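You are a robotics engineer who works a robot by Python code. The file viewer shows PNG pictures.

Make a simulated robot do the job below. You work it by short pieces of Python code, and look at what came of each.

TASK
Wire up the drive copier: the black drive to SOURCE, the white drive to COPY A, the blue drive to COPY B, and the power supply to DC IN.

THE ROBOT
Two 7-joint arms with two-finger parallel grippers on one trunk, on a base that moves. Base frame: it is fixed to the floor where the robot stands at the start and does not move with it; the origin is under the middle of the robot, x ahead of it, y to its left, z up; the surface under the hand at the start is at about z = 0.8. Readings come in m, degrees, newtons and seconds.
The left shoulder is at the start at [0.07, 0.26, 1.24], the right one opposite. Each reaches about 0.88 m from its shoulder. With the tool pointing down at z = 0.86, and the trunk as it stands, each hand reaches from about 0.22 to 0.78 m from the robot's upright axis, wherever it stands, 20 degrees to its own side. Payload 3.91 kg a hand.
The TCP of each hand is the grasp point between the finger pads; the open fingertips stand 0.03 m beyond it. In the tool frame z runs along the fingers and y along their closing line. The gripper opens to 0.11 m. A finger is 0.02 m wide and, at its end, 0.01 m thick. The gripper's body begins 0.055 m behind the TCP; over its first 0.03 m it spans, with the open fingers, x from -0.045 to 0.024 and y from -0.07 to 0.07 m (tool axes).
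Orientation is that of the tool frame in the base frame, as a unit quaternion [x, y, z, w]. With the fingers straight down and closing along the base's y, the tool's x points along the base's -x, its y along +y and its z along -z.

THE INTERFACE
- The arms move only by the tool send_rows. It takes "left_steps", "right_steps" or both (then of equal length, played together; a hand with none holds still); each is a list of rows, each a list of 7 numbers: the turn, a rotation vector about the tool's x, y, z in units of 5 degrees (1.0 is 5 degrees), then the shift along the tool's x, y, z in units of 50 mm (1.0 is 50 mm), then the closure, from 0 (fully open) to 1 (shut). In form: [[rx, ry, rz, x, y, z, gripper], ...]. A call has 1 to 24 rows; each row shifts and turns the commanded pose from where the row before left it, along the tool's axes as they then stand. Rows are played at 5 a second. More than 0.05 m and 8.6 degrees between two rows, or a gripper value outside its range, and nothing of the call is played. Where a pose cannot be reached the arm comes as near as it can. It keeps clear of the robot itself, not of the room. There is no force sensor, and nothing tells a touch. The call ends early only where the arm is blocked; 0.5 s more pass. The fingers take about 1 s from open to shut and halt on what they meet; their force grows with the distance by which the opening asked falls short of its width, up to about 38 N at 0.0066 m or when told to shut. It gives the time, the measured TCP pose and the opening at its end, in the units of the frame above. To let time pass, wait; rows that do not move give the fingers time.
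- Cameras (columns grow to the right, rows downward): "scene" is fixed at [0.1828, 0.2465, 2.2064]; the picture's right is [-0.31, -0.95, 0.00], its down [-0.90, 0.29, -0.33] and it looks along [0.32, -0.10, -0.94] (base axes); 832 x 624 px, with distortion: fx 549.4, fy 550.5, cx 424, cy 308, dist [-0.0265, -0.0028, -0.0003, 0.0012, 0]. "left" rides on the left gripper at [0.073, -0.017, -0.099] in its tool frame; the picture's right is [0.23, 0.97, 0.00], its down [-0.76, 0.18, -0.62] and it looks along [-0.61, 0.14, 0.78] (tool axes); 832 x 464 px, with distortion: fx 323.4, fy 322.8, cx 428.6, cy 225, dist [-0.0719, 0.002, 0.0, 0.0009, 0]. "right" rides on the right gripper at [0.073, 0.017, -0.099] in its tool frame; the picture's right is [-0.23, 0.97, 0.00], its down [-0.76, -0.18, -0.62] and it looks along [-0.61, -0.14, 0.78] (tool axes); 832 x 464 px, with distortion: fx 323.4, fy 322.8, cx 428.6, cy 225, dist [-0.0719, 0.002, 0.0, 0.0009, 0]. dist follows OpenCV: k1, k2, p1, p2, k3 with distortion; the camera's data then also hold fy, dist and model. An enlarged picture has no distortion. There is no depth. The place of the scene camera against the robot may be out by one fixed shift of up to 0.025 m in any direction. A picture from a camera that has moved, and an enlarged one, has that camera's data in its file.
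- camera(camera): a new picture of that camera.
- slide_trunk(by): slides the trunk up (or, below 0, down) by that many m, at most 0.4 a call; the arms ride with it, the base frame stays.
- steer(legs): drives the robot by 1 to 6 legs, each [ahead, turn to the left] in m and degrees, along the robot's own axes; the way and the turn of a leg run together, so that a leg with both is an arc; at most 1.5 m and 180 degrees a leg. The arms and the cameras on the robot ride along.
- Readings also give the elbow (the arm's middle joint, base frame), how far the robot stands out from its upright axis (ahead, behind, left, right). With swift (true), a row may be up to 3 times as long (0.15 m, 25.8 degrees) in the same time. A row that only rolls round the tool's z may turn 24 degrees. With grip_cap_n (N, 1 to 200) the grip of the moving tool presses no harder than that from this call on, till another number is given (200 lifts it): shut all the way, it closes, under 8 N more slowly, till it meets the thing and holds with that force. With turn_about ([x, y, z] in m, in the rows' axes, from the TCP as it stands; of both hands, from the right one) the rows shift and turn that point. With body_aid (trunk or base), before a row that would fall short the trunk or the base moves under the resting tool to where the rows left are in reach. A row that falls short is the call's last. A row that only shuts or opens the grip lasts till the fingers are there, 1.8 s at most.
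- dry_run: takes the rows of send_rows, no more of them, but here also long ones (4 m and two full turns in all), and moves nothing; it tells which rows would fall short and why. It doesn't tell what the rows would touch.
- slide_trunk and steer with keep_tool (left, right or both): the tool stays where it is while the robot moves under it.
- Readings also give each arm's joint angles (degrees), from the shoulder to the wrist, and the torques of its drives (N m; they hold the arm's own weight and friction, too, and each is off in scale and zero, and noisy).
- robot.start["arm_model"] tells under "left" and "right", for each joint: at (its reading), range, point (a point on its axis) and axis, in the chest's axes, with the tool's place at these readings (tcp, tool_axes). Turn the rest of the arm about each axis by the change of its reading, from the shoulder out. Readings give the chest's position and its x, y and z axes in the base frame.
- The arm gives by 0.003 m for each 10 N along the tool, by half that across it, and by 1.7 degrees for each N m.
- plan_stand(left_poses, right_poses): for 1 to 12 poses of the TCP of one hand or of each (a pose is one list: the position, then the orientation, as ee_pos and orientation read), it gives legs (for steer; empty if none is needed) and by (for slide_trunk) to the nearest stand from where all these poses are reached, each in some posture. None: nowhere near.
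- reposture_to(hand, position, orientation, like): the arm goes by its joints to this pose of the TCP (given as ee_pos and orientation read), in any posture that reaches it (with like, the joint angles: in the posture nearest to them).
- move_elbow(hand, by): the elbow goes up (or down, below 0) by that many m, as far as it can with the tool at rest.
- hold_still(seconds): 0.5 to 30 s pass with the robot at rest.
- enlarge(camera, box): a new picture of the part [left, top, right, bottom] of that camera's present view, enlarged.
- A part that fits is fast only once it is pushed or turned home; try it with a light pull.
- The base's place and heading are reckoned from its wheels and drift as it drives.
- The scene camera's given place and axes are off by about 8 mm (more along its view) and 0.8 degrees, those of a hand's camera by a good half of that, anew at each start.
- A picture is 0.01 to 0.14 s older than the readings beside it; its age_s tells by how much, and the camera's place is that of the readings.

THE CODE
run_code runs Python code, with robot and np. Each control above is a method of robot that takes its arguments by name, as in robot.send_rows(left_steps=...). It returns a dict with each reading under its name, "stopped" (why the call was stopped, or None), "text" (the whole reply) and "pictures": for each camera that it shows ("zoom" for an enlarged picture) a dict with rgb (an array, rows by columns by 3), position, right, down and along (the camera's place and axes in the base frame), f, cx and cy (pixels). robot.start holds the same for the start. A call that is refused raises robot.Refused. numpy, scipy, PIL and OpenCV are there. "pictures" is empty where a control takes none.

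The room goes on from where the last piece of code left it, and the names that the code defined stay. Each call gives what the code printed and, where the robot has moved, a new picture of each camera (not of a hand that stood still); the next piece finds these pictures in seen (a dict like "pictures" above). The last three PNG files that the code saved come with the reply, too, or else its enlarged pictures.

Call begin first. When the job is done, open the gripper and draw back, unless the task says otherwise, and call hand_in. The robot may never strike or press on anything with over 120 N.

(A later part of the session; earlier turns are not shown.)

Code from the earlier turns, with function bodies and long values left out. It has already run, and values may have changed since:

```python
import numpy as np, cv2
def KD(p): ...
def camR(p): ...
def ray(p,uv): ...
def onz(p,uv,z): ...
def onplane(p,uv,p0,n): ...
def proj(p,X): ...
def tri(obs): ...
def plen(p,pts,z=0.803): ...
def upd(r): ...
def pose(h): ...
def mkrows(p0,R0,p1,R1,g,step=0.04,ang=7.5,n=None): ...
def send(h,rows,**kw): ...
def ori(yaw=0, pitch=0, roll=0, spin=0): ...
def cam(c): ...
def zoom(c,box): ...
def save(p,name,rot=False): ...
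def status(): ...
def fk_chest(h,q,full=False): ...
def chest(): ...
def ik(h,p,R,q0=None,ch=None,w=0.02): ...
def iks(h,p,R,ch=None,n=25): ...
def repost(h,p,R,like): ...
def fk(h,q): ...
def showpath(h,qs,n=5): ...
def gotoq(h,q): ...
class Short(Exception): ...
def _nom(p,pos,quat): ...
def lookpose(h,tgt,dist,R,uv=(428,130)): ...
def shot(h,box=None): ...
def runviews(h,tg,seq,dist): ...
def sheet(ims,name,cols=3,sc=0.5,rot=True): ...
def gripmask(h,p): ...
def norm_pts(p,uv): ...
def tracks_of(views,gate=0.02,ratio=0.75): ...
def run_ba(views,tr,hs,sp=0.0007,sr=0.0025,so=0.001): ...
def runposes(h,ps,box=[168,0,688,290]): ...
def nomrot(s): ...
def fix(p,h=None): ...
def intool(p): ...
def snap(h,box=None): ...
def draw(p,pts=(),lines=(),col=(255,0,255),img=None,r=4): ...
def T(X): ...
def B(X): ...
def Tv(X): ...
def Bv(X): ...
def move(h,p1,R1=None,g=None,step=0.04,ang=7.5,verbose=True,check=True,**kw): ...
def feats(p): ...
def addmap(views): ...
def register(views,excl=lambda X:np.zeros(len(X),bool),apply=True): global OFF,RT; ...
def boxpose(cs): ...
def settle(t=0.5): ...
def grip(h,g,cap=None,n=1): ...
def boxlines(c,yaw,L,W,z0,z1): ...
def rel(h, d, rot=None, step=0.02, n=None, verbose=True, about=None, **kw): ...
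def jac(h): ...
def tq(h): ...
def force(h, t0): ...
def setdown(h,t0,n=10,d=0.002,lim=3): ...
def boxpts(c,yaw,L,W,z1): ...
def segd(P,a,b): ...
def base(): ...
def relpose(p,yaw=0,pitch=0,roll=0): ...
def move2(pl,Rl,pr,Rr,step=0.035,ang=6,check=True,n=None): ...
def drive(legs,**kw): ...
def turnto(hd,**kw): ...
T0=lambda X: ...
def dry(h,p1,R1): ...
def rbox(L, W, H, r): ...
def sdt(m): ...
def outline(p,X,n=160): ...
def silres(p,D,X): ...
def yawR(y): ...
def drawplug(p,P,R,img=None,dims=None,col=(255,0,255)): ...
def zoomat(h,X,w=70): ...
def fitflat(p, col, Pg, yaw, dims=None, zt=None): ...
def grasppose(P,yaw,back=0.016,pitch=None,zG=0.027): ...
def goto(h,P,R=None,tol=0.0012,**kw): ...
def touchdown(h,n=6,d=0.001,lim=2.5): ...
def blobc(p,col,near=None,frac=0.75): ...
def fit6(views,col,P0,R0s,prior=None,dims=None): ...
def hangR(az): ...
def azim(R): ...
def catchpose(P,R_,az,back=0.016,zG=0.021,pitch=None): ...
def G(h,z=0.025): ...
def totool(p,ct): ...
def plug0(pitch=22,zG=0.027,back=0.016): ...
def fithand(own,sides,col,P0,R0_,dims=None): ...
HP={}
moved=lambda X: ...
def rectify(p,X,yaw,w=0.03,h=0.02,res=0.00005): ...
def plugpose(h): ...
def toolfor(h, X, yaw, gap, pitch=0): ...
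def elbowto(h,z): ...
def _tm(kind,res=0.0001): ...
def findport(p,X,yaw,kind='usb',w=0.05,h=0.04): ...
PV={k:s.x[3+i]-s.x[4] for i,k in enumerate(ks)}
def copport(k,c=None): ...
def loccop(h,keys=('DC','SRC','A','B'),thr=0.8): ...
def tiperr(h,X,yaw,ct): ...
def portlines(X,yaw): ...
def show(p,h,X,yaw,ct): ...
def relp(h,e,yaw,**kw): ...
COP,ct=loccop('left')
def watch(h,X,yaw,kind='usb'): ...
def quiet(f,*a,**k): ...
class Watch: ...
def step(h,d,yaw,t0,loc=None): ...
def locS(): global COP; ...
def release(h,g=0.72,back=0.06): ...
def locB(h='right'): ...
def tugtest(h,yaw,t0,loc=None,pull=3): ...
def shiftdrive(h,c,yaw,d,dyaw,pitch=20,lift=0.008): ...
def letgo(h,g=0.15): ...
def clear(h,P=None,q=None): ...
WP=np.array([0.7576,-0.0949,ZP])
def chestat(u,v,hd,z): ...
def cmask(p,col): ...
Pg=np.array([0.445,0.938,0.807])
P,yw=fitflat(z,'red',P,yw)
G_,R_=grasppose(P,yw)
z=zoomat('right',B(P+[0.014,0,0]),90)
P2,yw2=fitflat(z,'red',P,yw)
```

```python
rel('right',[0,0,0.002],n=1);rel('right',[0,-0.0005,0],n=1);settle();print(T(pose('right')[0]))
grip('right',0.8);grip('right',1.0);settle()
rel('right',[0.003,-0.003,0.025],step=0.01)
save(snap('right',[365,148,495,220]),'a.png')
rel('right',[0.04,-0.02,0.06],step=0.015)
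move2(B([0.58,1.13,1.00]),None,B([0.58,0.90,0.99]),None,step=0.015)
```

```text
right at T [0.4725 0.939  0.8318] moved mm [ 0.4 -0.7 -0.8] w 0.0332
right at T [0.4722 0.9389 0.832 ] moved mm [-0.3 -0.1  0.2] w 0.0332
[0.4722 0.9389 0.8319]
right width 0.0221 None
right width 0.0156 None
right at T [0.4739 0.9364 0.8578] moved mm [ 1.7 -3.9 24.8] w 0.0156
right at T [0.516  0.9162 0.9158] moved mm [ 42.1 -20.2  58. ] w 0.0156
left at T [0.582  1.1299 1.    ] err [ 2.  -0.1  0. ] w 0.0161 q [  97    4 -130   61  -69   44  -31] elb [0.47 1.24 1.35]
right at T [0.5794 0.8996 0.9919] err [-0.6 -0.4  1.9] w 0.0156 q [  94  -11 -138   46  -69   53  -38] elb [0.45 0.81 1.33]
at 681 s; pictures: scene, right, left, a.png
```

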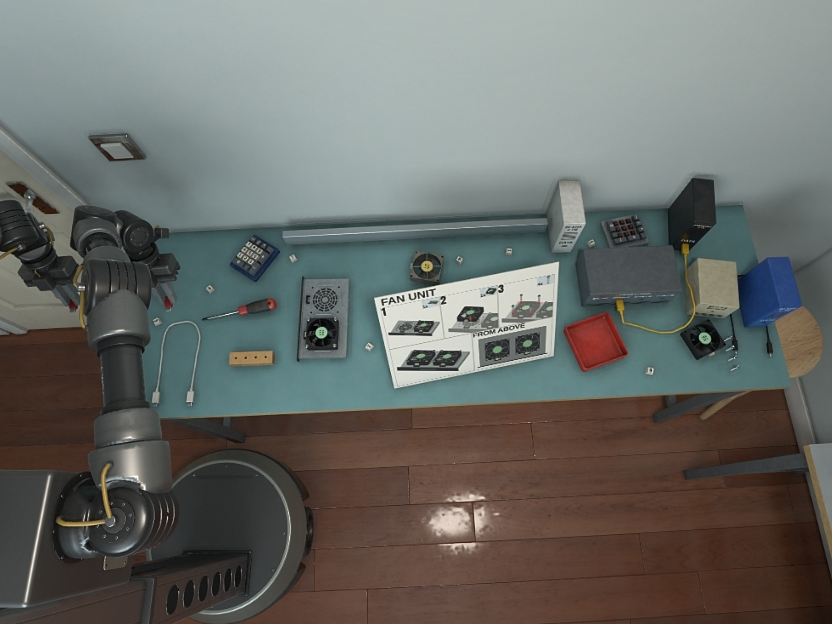

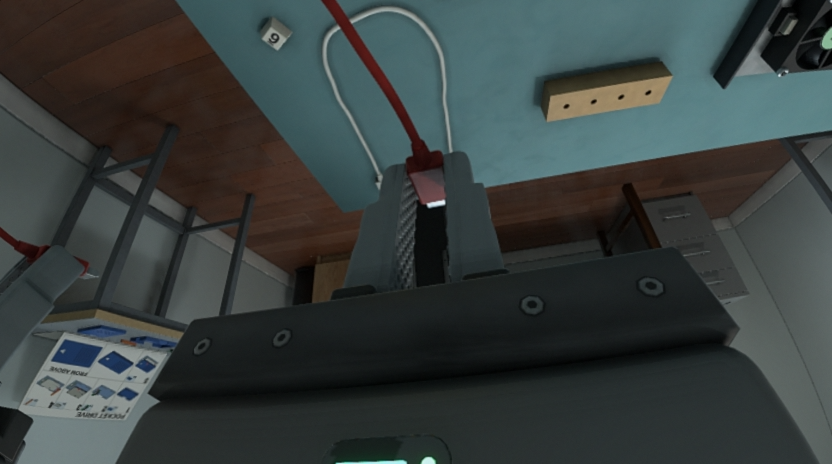

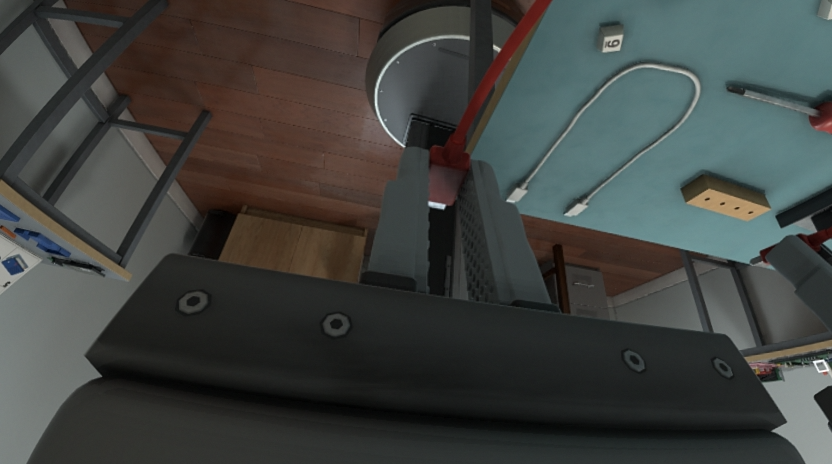

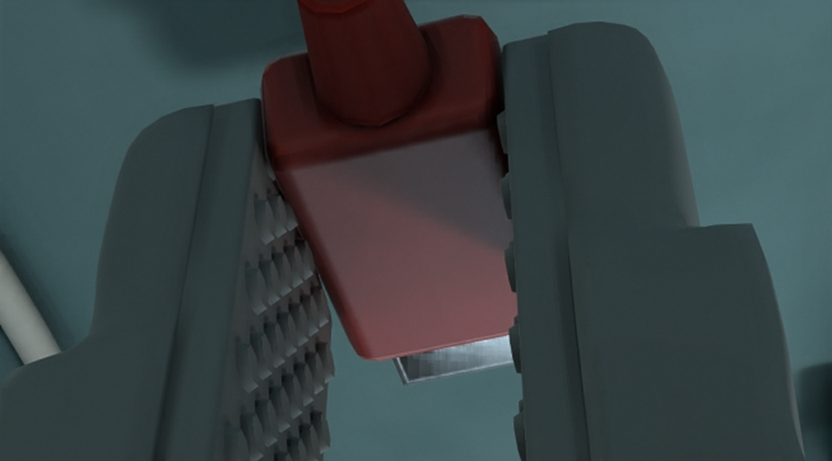

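```python
r=upd(robot.slide_trunk(by=0.10))
move2(B([0.54,1.12,1.16]),ori(-140,28),B([0.54,0.89,1.16]),ori(140,28),step=0.02,ang=5)
move2(B([0.53,1.10,1.18]),ori(-90,45),B([0.53,0.90,1.18]),ori(90,45),step=0.02,ang=5)
```

```text
left at T [0.5409 1.1212 1.1617] err [0.9 1.2 1.7] w 0.0161 q [  98   23 -109   84  -67   36   16] elb [0.45 1.36 1.46]
right at T [0.539  0.889  1.1606] err [-1.  -1.   0.6] w 0.0156 q [  95   15 -105   77  -71   36   13] elb [0.45 0.65 1.45]
left at T [0.5279 1.099  1.1797] err [-2.1 -1.  -0.3] w 0.0161 q [ 80  44 -86 109 -48  11  68] elb [0.39 1.48 1.37]
right at T [0.5313 0.8996 1.1788] err [ 1.3 -0.4 -1.2] w 0.0156 q [ 78  37 -82 104 -53  11  65] elb [0.39 0.52 1.36]
at 688 s; pictures: scene, right, left
```

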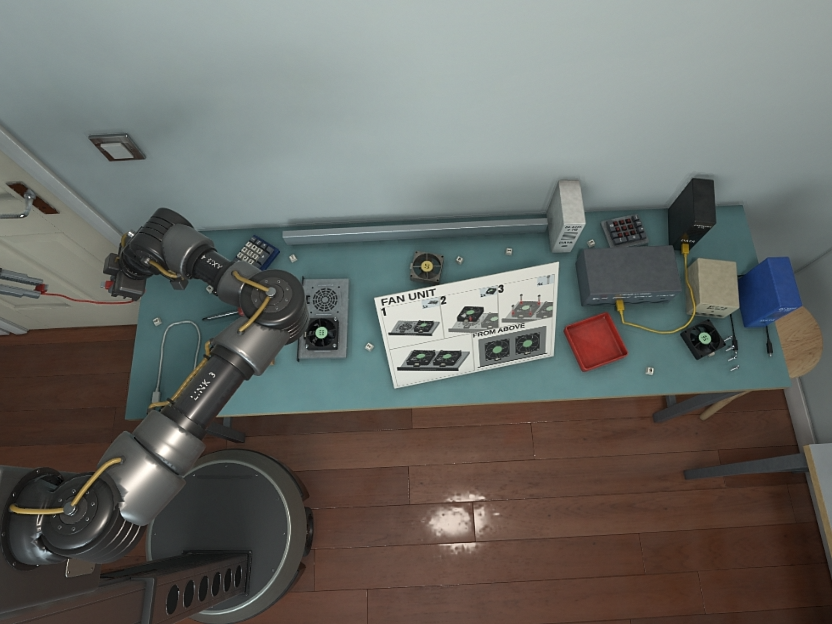

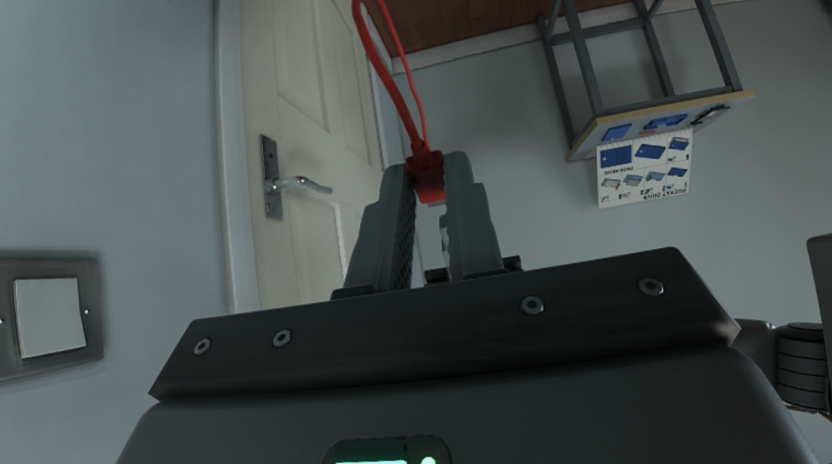

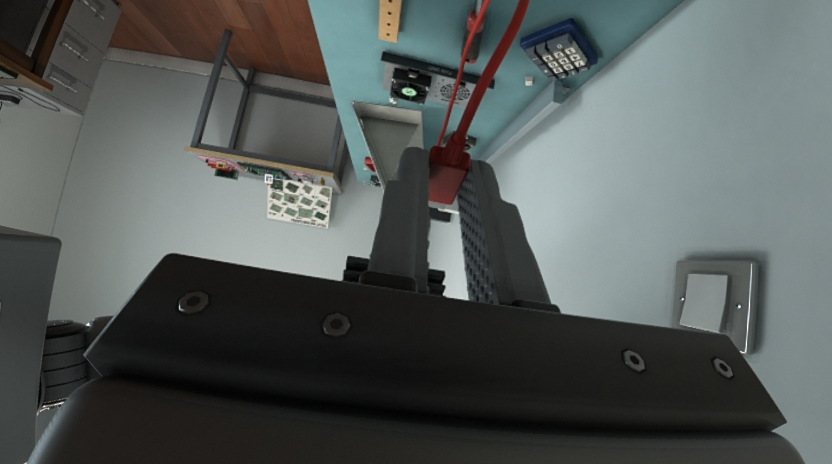

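```python
move2(B([0.53,1.07,1.20]),ori(-50,30),B([0.53,0.93,1.20]),ori(50,30),step=0.02,ang=5);settle()
def measure(col,p0={'left':None,'right':None},w=45,dims=None):
    ownb={'left':[380,140,510,212],'right':[365,148,495,220]};ims=[]
    for h,o in(('left','right'),('right','left')):
        own=snap(h,ownb[h]);P0,R0_=p0[h] or plug0();Pt,Rt=own['ctool']
        side=zoomat(o,Pt+Rt@(P0-R0_[:,0]*0.01),w);side['other']=own['ctool']
        P,R,im=fithand(own,[side],col,P0,R0_,dims);HP[h]=(P,R);ims+=im
    return ims
ims=measure('red');sheet(ims,'a.png',2,0.8,False)
```

```text
left at T [0.5304 1.0702 1.2007] err [0.4 0.2 0.7] w 0.0161 q [ 93  30 -90 120 -67 -16 128] elb [0.44 1.41 1.43]
right at T [0.5297 0.932  1.201 ] err [-0.3  2.   1. ] w 0.0156 q [ 90  24 -85 115 -71 -17 126] elb [0.43 0.6  1.42]
body front [-15.    0.2  33.9] pitch 21.3 roll/yaw [ 2.  -0.3] offs [-0.8 -0.4  0.9] used [88, 104]
body front [-15.5  -0.   35.8] pitch 22.4 roll/yaw [-2.1  0.4] offs [-0.4  0.6 -0.2] used [87, 105]
at 691 s; pictures: scene, right, left, a.png
```

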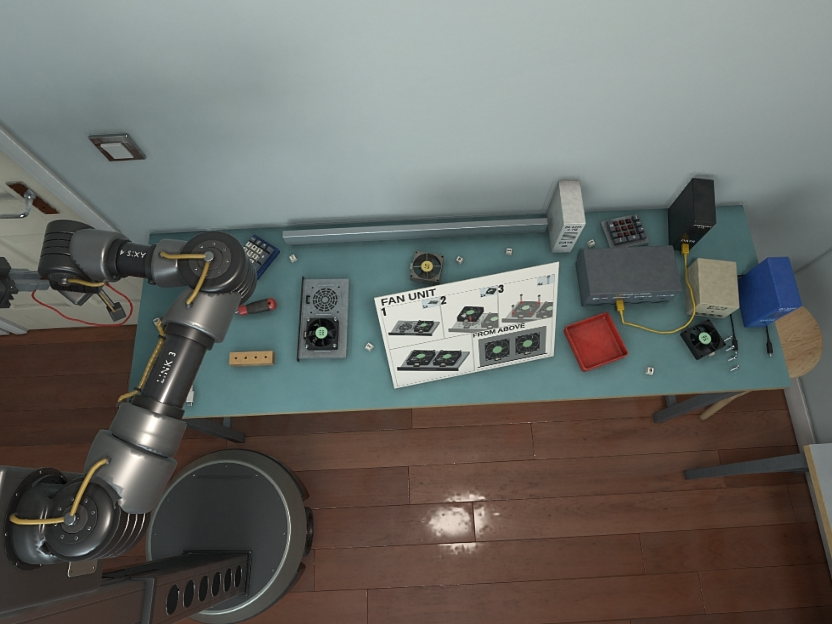

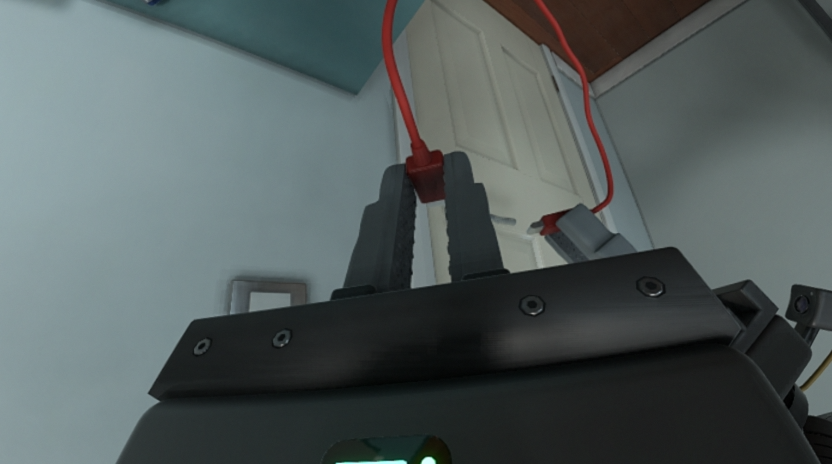

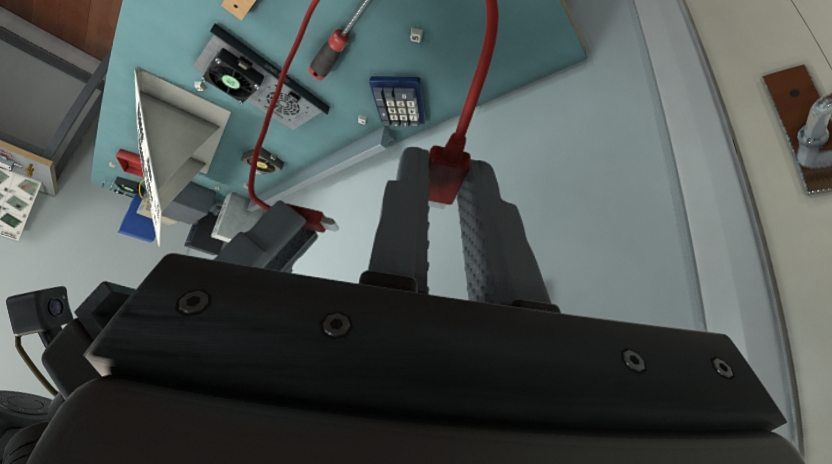

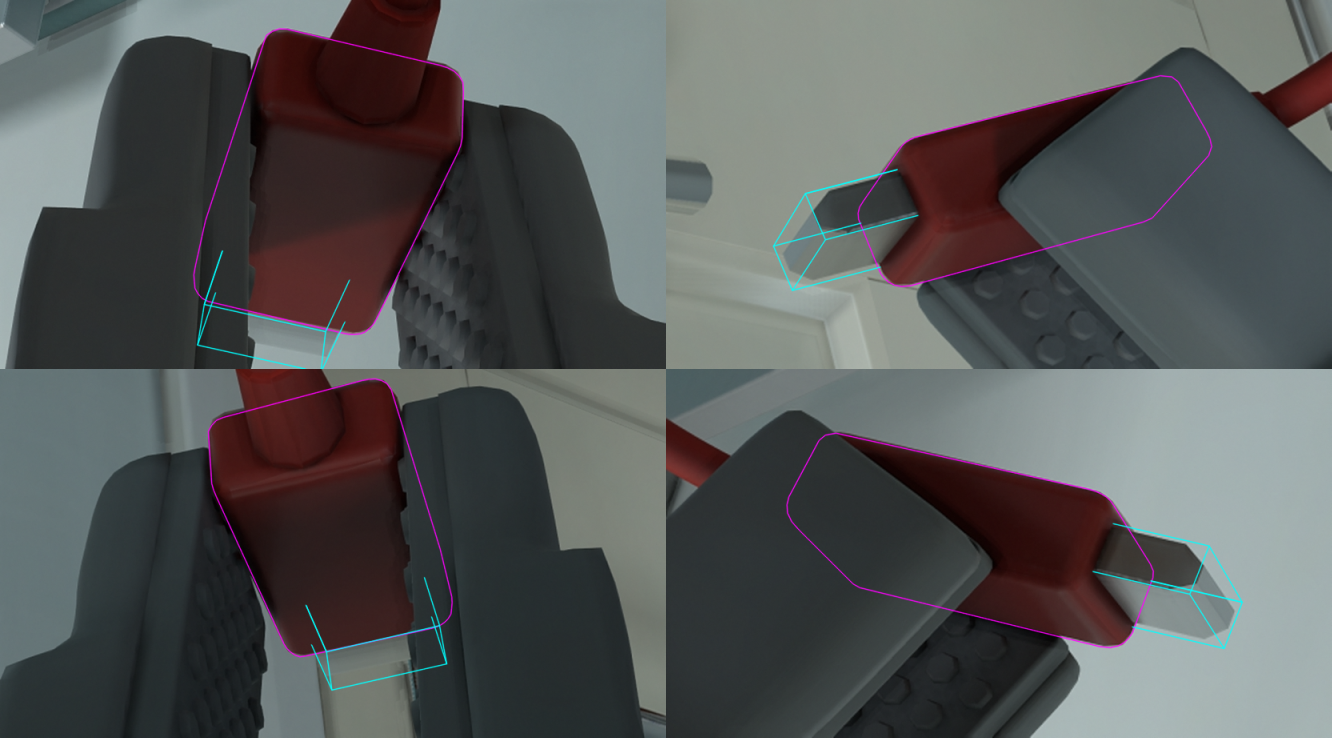

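```python
def deroll(h):
    P,R=HP[h];pt=np.degrees(np.arctan2(R[2,0],-R[0,0]));R2=plug0(pt)[1];HP[h]=(P,R2);print(h,(P*1000).round(1),round(pt,1))
HPraw=dict(HP)
for h in('left','right'):deroll(h)
move2(*relpose([0.50,0.11,1.27],-35,30),*relpose([0.50,-0.11,1.27],35,30),step=0.02,ang=5)
drive([[-0.04,0]])
turnto(90)
print(base())
```

```text
left [-15.    0.2  33.9] 21.3
right [-15.5  -0.   35.8] 22.4
left at T [0.5245 1.0892 1.2685] err [-0.2 -0.1 -1.5] w 0.0161 q [108  29 -95 125 -70 -11 152] elb [0.43 1.4  1.52]
right at T [0.5177 0.8658 1.2678] err [ 0.1 -3.6 -2.2] w 0.0156 q [107  30 -94 126 -71 -12 152] elb [0.4  0.56 1.52]
base [-0.023  0.994 -1.74 ] None
base [-0.022  0.998 92.46 ] None
(np.float64(-0.02188709093841485), np.float64(0.9975061385788011), np.float64(92.45964692773731))
at 699 s; pictures: scene, right, left
```

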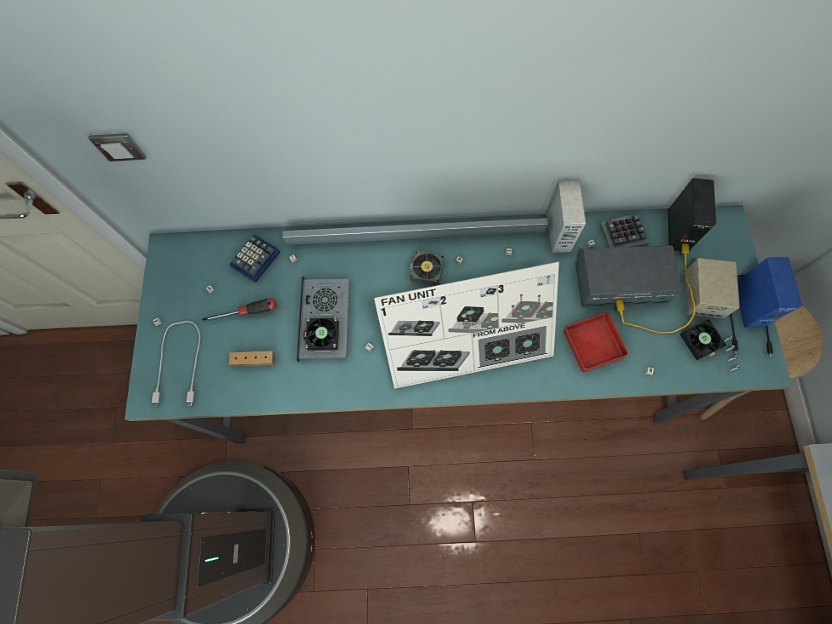

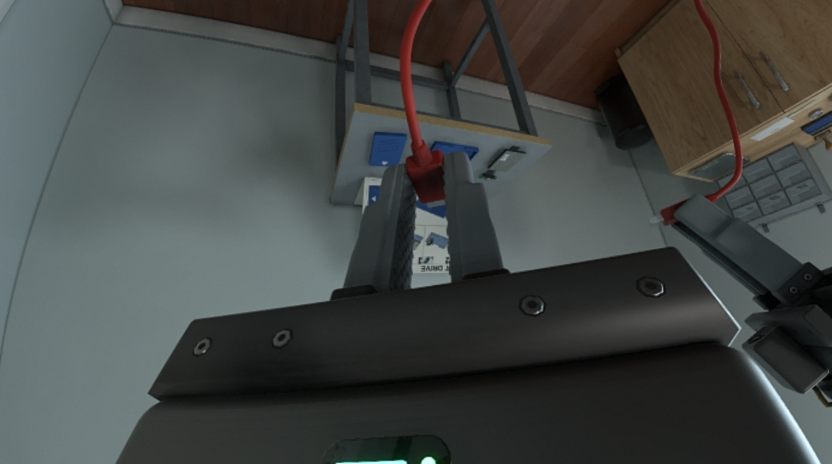

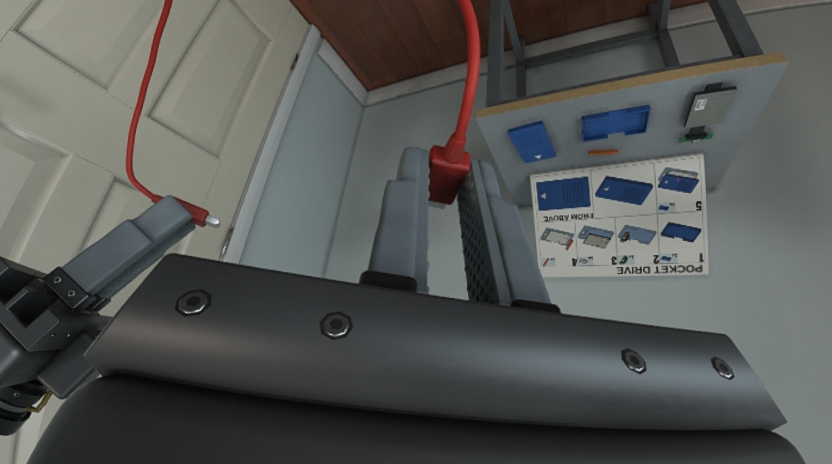

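```python
drive([[-1.25,-1.0]])
turnto(0)
pL=snap('left');pR=snap('right');x=register([pL,pR],moved,apply=False)
```

```text
base [ 0.027 -0.255 92.26 ] None
base [ 0.027 -0.25  -1.14 ] None
register: matches 80 inliers 32 shift mm [13.3 -1.3] deg 1.12 span [0.32 0.7  0.24]
at 710 s; pictures: scene, right, left
```

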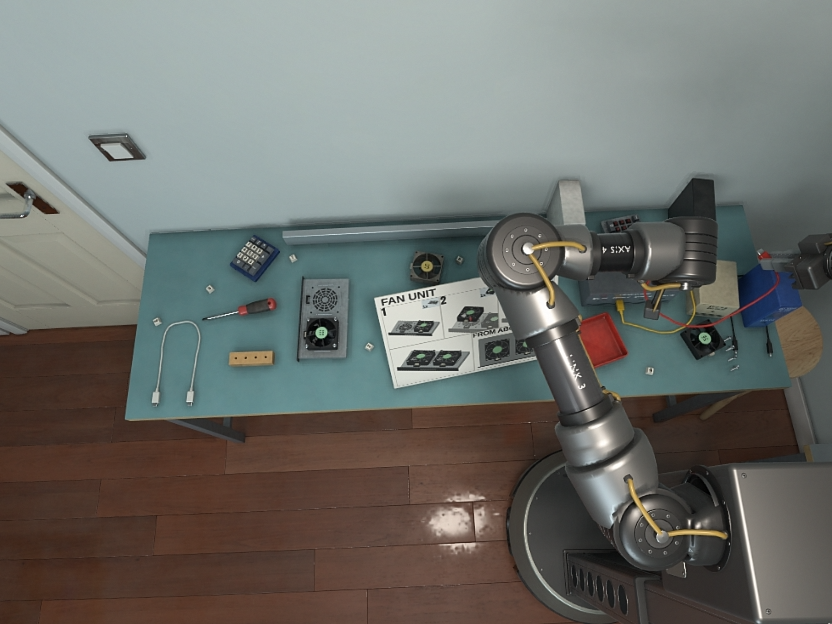

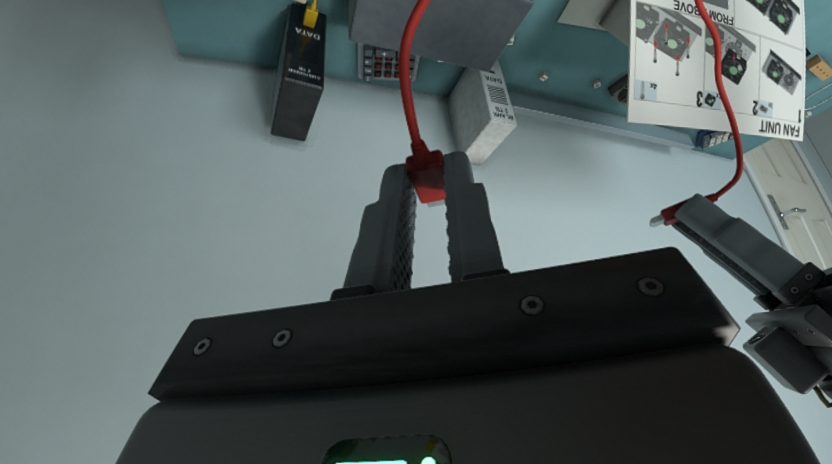

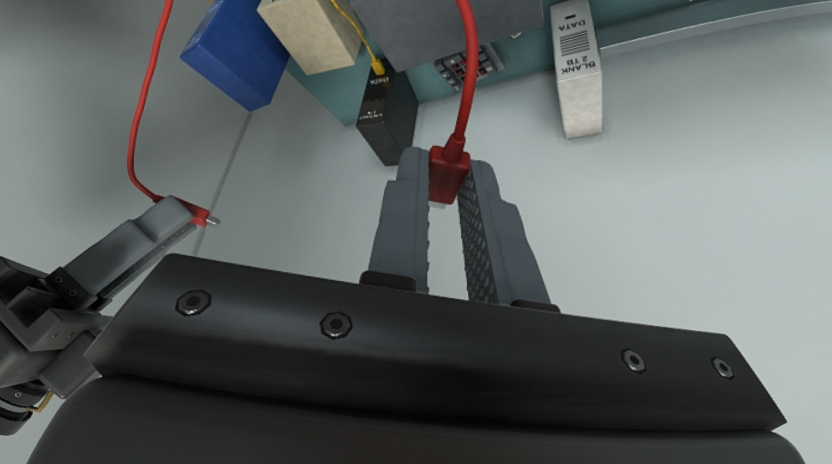

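```python
x=register([pL,pR],moved)
print(base(),COP,PV)
for st in((0.05,-0.25,0,1.40),(0.05,-0.25,0,1.33),(0.08,-0.25,0,1.33)):
    ch=chestat(*st);print(st)
    P,R_=toolfor('left',copport('A'),COP[3],0.0)
    for q,e,m,pts in iks('left',P,R_,ch,n=12)[:4]: print('  L',q.round().astype(int),round(m),T(pts[3]).round(2))
for st in((0.08,-0.25,15,1.33),(0.10,-0.25,25,1.33),(0.10,-0.25,25,1.28)):
    ch=chestat(*st);print(st)
    P,R_=toolfor('right',B(WP),0,0.0)
    for q,e,m,pts in iks('right',P,R_,ch,n=12)[:4]: print('  R',q.round().astype(int),round(m),T(pts[3]).round(2))
```

```text
register: matches 80 inliers 32 shift mm [13.3 -1.3] deg 1.12 span [0.32 0.7  0.24]
(np.float64(0.008471322185771003), np.float64(-0.23809862339433022), np.float64(-2.2649212473055798)) [ 0.5965 -0.2149  0.8449 -0.183 ] {'DC': np.float64(0.0551197334564118), 'SRC': np.float64(0.0), 'A': np.float64(-0.05697090935430077), 'B': np.float64(-0.11394554049499972)}
(0.05, -0.25, 0, 1.4)
  L [ 31  -1 -55  73 -33 -77  87] 22 [ 0.33 -0.02  1.08]
  L [  79  -19 -146   71  -40  -17 -172] 0 [ 0.46 -0.13  1.31]
(0.05, -0.25, 0, 1.33)
  L [ 24  -4 -49  87   1 -91  48] 19 [ 0.29 -0.04  1.  ]
  L [ 62  -2 -89  76 -76 -48 161] 8 [ 0.45 -0.03  1.15]
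  L [  86  -14 -133   82  -51  -20 -172] 0 [ 0.48 -0.1   1.28]
(0.08, -0.25, 0, 1.33)
  L [ 23  -1 -56  92  11 -94  45] 21 [ 0.31 -0.02  0.99]
  L [  81  -10 -125   86  -60  -28 -172] 0 [ 0.51 -0.08  1.26]
  L [ 64  -2 -96  82 -78 -46 172] 0 [ 0.49 -0.04  1.16]
(0.08, -0.25, 15, 1.33)
  R [ 50  -7 -46  46 -36 -71  92] 16 [ 0.48 -0.34  1.11]
(0.1, -0.25, 25, 1.33)
  R [ 36   3 -32  70 -33 -86  86] 26 [ 0.49 -0.35  1.04]
  R [  84   -1 -132   66  -51  -12 -172] 0 [ 0.6  -0.27  1.27]
(0.1, -0.25, 25, 1.28)
  R [ 34   1 -35  79  11 -95  46] 20 [ 0.48 -0.35  0.98]
  R [ 72   9 -88  66 -77 -38 168] 4 [ 0.61 -0.33  1.16]
at 710 s; pictures: none, as the robot has not moved
```

```python
drive([[0.035,2]])
move2(B([0.50,-0.22,1.04]),ori(-25,42),B([0.52,-0.44,1.13]),ori(40,25),step=0.02,ang=5)
print(clear('left'))
elbowto('left',1.12);print(clear('left'))
status()
```

```text
base [ 0.039 -0.238 -0.265] None
left at T [ 0.4955 -0.2204  1.0427] err [-4.5 -0.4  2.7] w 0.0161 q [  76   10 -111  118  -65  -65  165] elb [0.48 0.05 1.32]
right at T [ 0.5142 -0.4401  1.1318] err [-5.8 -0.1  1.8] w 0.0156 q [  89   44 -100  127  -62  -23  127] elb [ 0.4  -0.74  1.41]
{'upper': 224, 'fore': 236, 'wrist': 225, 'body': 162, 'cam': 235, 'fing': 193}
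left elbow [0.4095 0.0865 1.1933] [ 51  15 -77 117 -84 -72 147] None
{'upper': 167, 'fore': 182, 'wrist': 224, 'body': 161, 'cam': 234, 'fing': 191}
left [ 0.4951 -0.22    1.0425] 0.0161 [51.3, 14.9, -77.3, 116.7, -83.9, -72.3, 146.7] elbow [0.4095 0.0865 1.1933]
right [ 0.515  -0.4403  1.1332] 0.0156 [89.5, 44.4, -100.0, 127.3, -61.8, -22.7, 127.2] elbow [ 0.3992 -0.7441  1.412 ]
[-0.0028, -0.2399, -13.7] [-0.0004, -0.2408, 1.4206] [-0.931, 0.009] [0.51, 0.284, 0.395, 0.573]
at 716 s; pictures: scene, right, left
```

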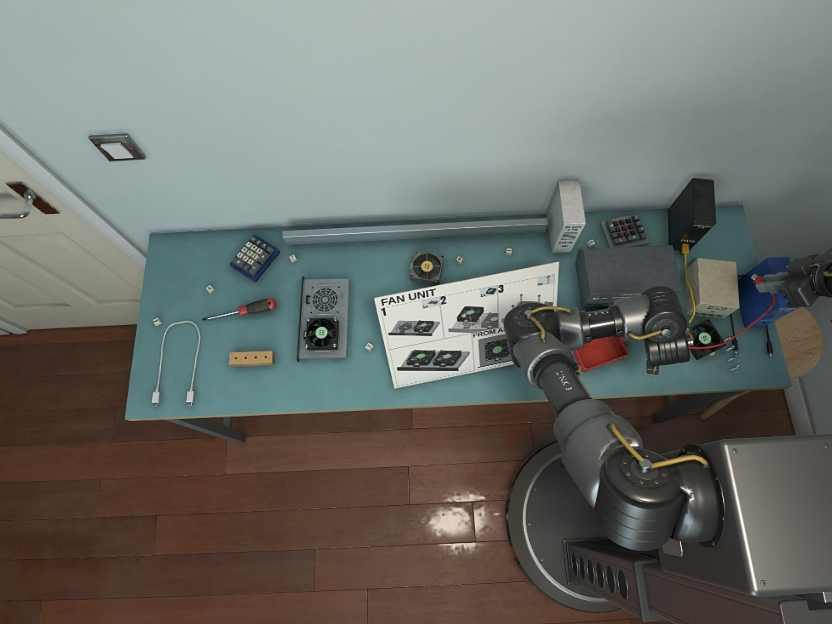

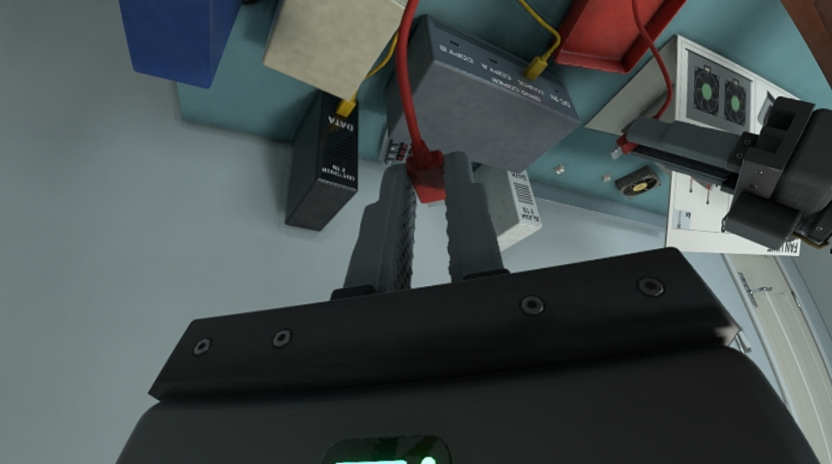

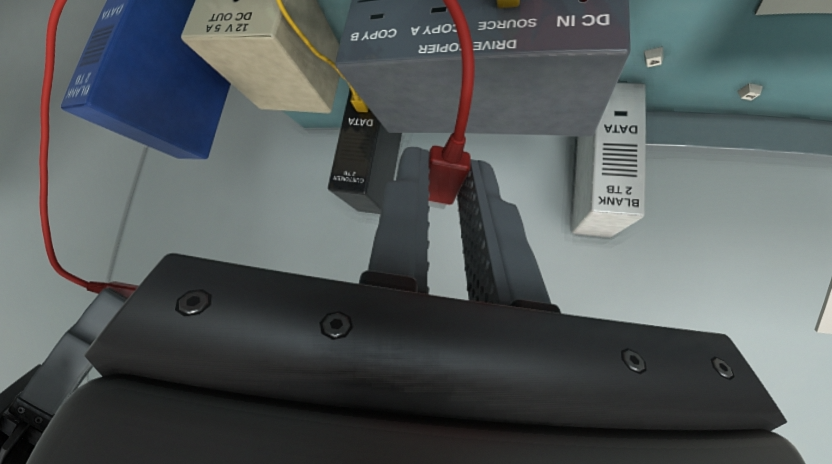

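```python
move2(B([0.53,-0.24,0.97]),ori(-15,45),B([0.52,-0.45,1.11]),ori(40,20),step=0.02,ang=5)
elbowto('left',1.09);print(clear('left'))
P,R_=toolfor('left',copport('A'),COP[3],0.035);print(T(P),dry('left',P+[0,0,0.03],R_))
```

```text
left at T [ 0.5312 -0.24    0.9697] err [ 1.2  0.  -0.3] w 0.0161 q [  60   13 -106  101  -29  -73  126] elb [0.43 0.07 1.22]
right at T [ 0.5205 -0.4489  1.1088] err [ 0.5  1.1 -1.2] w 0.0156 q [  88   42 -101  122  -64  -20  125] elb [ 0.41 -0.73  1.41]
left elbow [0.3014 0.076  1.0994] [ 29  14 -81 101  36 -71  34] None
{'upper': 209, 'fore': 210, 'wrist': 202, 'body': 145, 'cam': 214, 'fing': 193}
[ 0.5261 -0.2718  0.871 ] every row is in reach
at 720 s; pictures: scene, right, left
```

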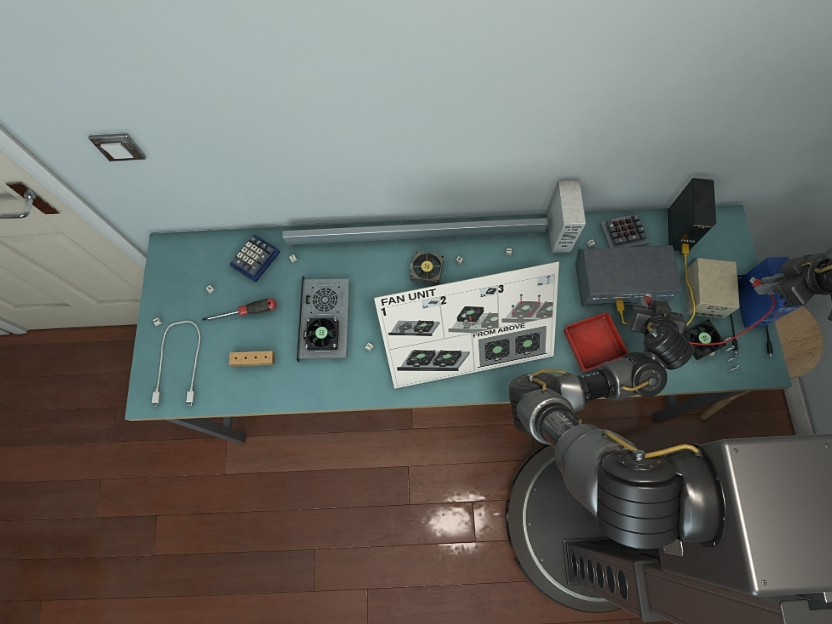

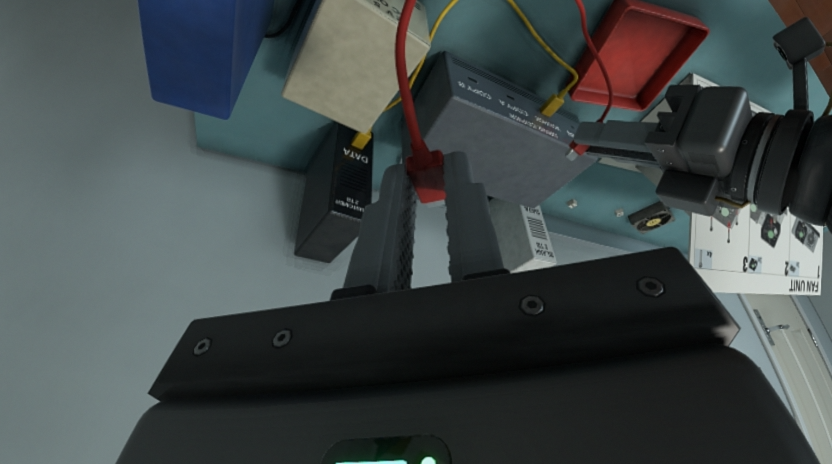

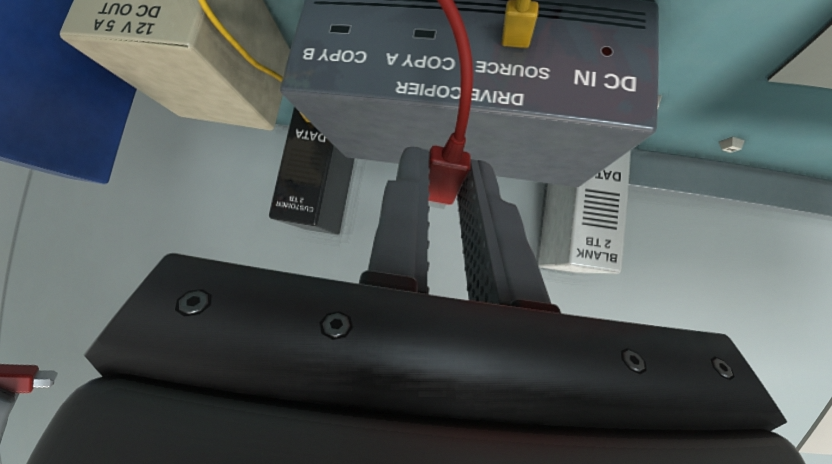

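```python
COP,ct=loccop('left',('DC','A','B'))
P,R_=toolfor('left',copport('A'),COP[3],0.02)
move('left',P+[0,0,0.03],R_,step=0.02,ang=5);settle()
COP,ct=loccop('left',('DC','A','B'))
P,R_=toolfor('left',copport('A'),COP[3],0.012)
goto('left',P,R_,step=0.015)
COP,ct=loccop('left',('DC','A','B'));e,a=tiperr('left',copport('A'),COP[3],ct)
save(show(zoomat('left',copport('A'),70),'left',copport('A'),COP[3],ct),'a.png',True)
save(show(zoomat('right',copport('A'),50),'left',copport('A'),COP[3],ct),'b.png',True);print(clear('left'))
```

```text
left copier [ 0.5949 -0.2197  0.8457 -0.4313] ['DC', 'A', 'B'] res 0.3
left at T [ 0.5409 -0.2757  0.9006] err mm [ 1.7  0.7 -1.2] deg [ 0.4 -0.1  0. ] w 0.0161 q [ 22  -6 -55  76  22 -81  33]
left copier [ 0.5958 -0.2196  0.8461 -0.4079] ['DC', 'B'] res 0.4
left at T [ 0.5494 -0.2767  0.8728] err mm [ 1.3 -0.3  0.6] w 0.0161 q [ 22  -7 -52  70  16 -75  36]
left copier [ 0.5955 -0.219   0.846  -0.1787] ['DC', 'B'] res 0.3
  port - tip (along, left, up) mm [13.05 -0.23  0.57] plug angles [-0.2  0.1 -0.3]
{'upper': 249, 'fore': 211, 'wrist': 216, 'body': 174, 'cam': 249, 'fing': 224}
at 724 s; pictures: scene, left, a.png, b.png
```

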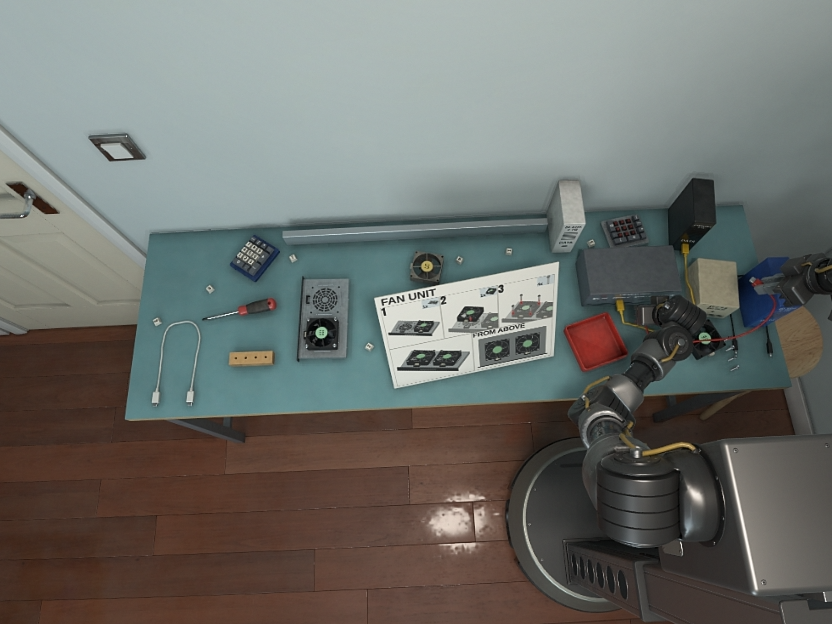

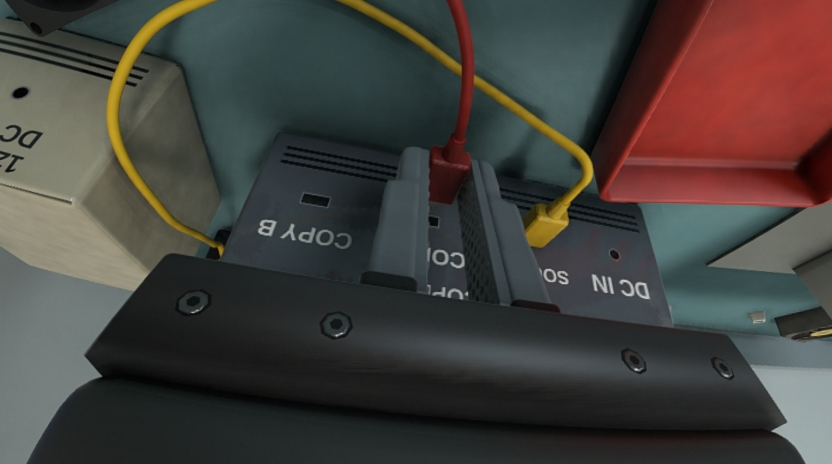

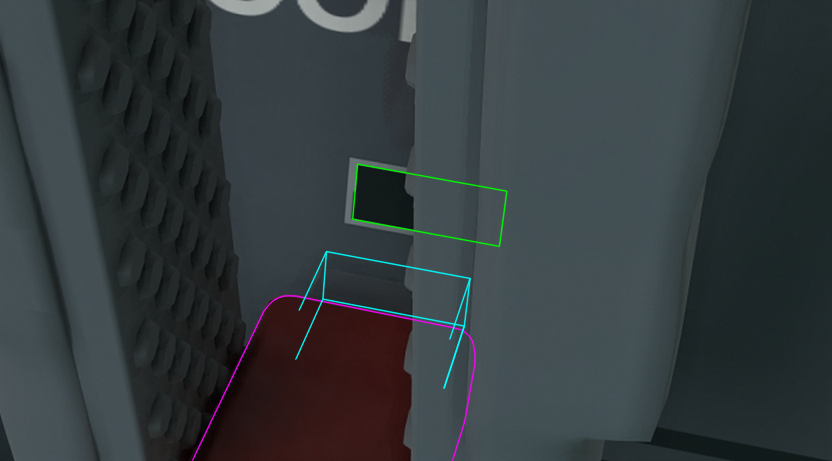

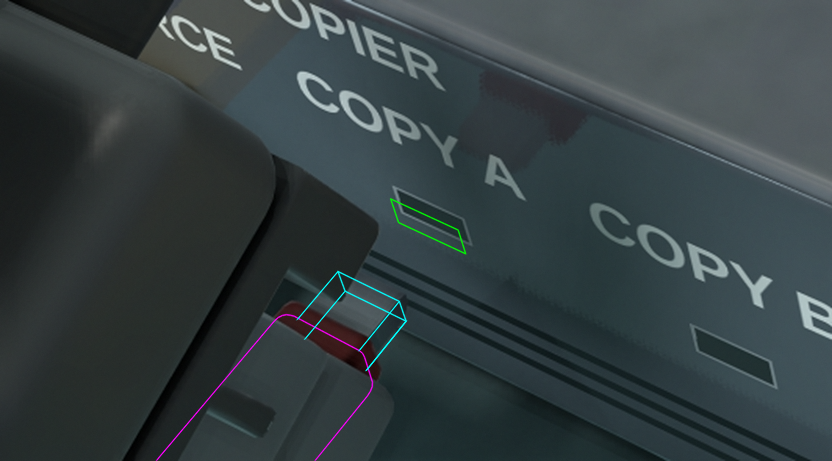

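```python
def locA():
    global COP
    COP,ct=quiet(loccop,'left',('DC','B'));return quiet(tiperr,'left',copport('A'),COP[3],ct)[0]
relp('left',e-[0.003,0,0],COP[3],n=3);settle();e=locA();print((e*1000).round(2))
relp('left',(e-[0.002,0,0])*0.9,COP[3],n=1);settle();e=locA();print((e*1000).round(2))
t0=tq('left')
for i in range(5):
    F,e=step('left',0.0015,COP[3],t0,locA)
    if F[0]>8:break
```

```text
[ 2.76  0.6  -0.54]
[ 2.56 -0.27 -0.2 ]
F [-2.   2.4  2. ] [ 0.86 -0.81  0.3 ]
F [-0.5  1.7  2.4] [-0.83 -0.57 -0.37]
F [ 2.9 -0.1 -0.2] [-1.51 -0.42 -0.42]
F [ 5.8 -1.5 -2.2] [-2.28 -0.19 -0.46]
F [5.  0.2 1.4] [-3.21  0.02 -0.46]
at 731 s; pictures: scene, left, 1361_zoom.png, 1364_zoom.png, 1365_zoom.png
```

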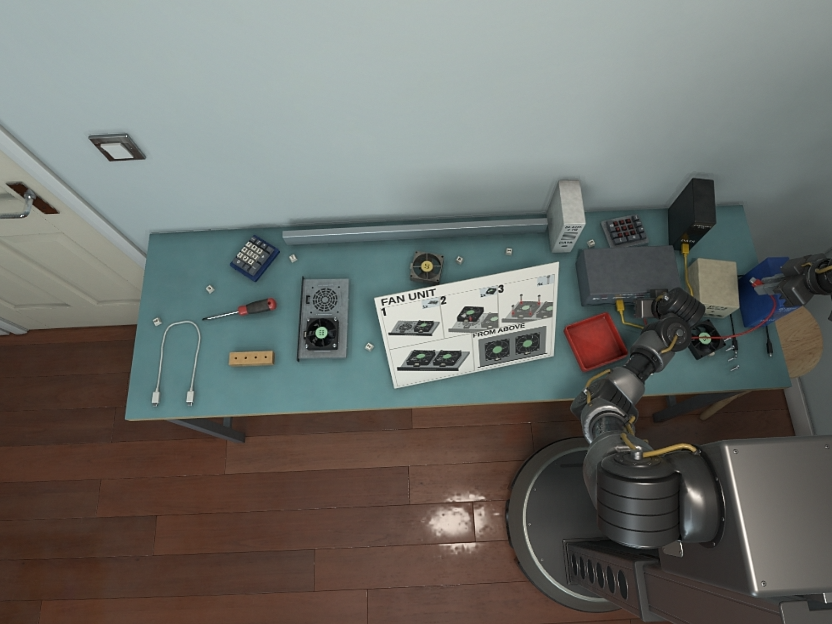

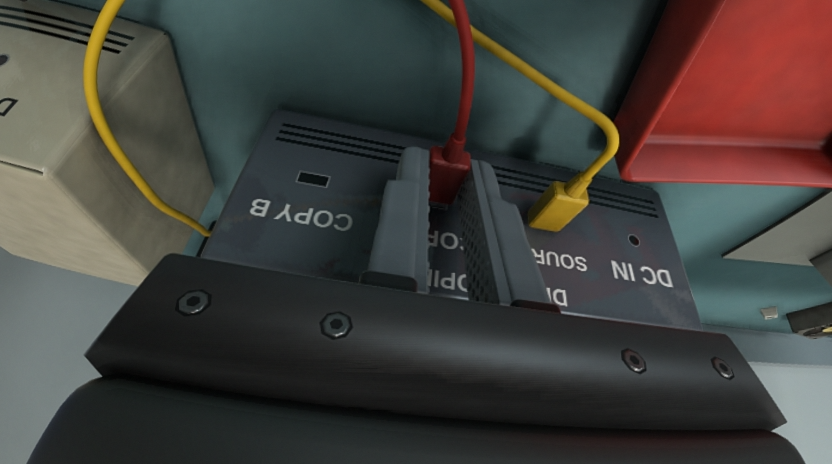

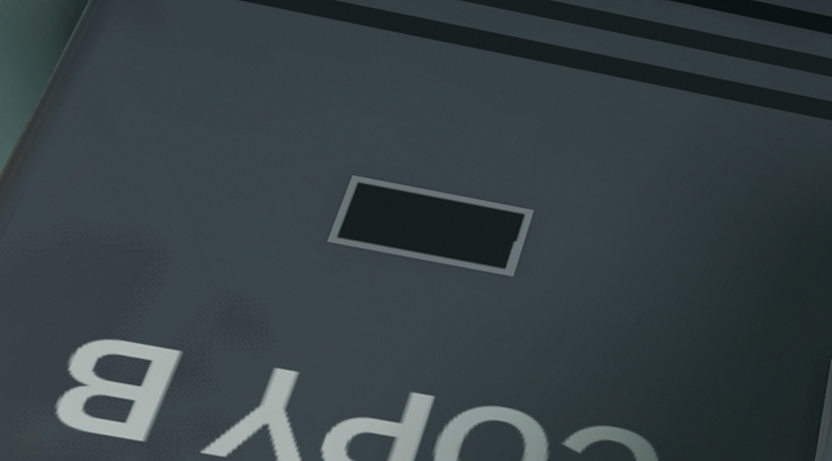

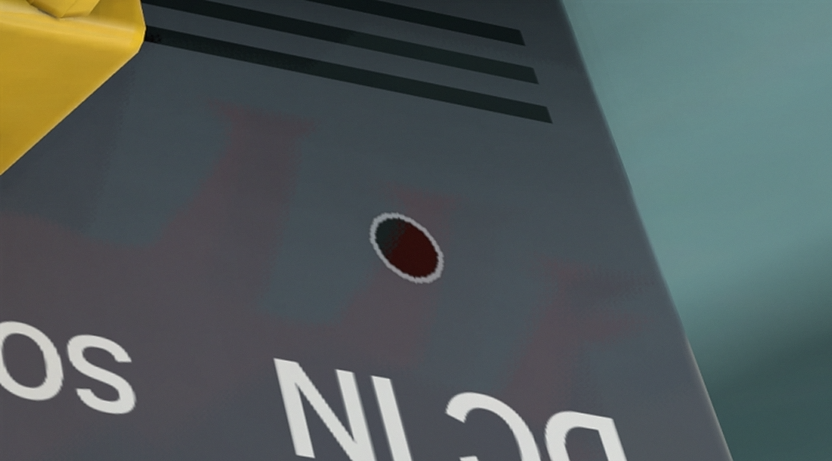

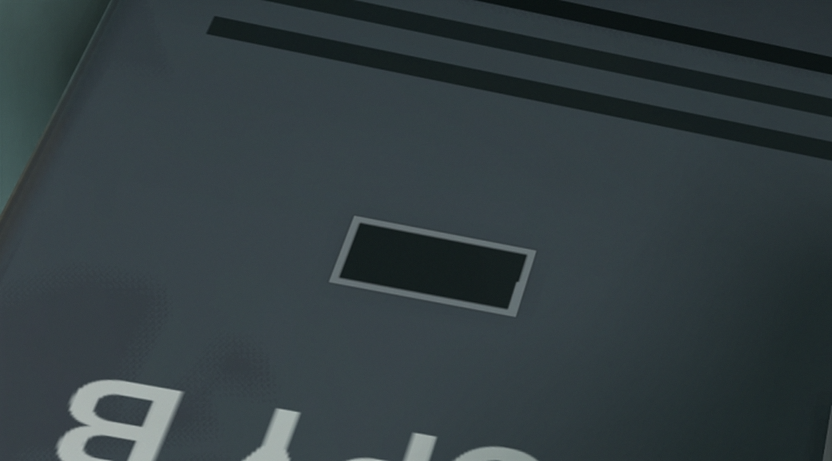

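```python
for i in range(9):
    F,e=step('left',0.0015,COP[3],t0,locA)
    if F[0]>15 or (e[0]<-0.0088 and F[0]>11):break
print(COP)
save(zoomat('right',copport('A'),50),'b.png',True);save(snap('left',[380,140,510,212]),'a.png',True)
```

```text
F [ 6.6  0.9 -0.2] [-3.92  0.14 -0.35]
F [ 8.8 -0.7 -0.9] [-4.35  0.12 -0.54]
F [9.9 1.2 0.9] [-4.98  0.11 -0.48]
F [6.2 1.9 0.9] [-7.97 -0.05 -0.48]
F [7.  2.8 1.5] [-9.07  0.08 -0.3 ]
F [13.2 -2.  -2.3] [-9.05  0.07 -0.34]
[ 0.5943 -0.2196  0.8473 -0.3908]
at 738 s; pictures: scene, left, b.png, a.png
```

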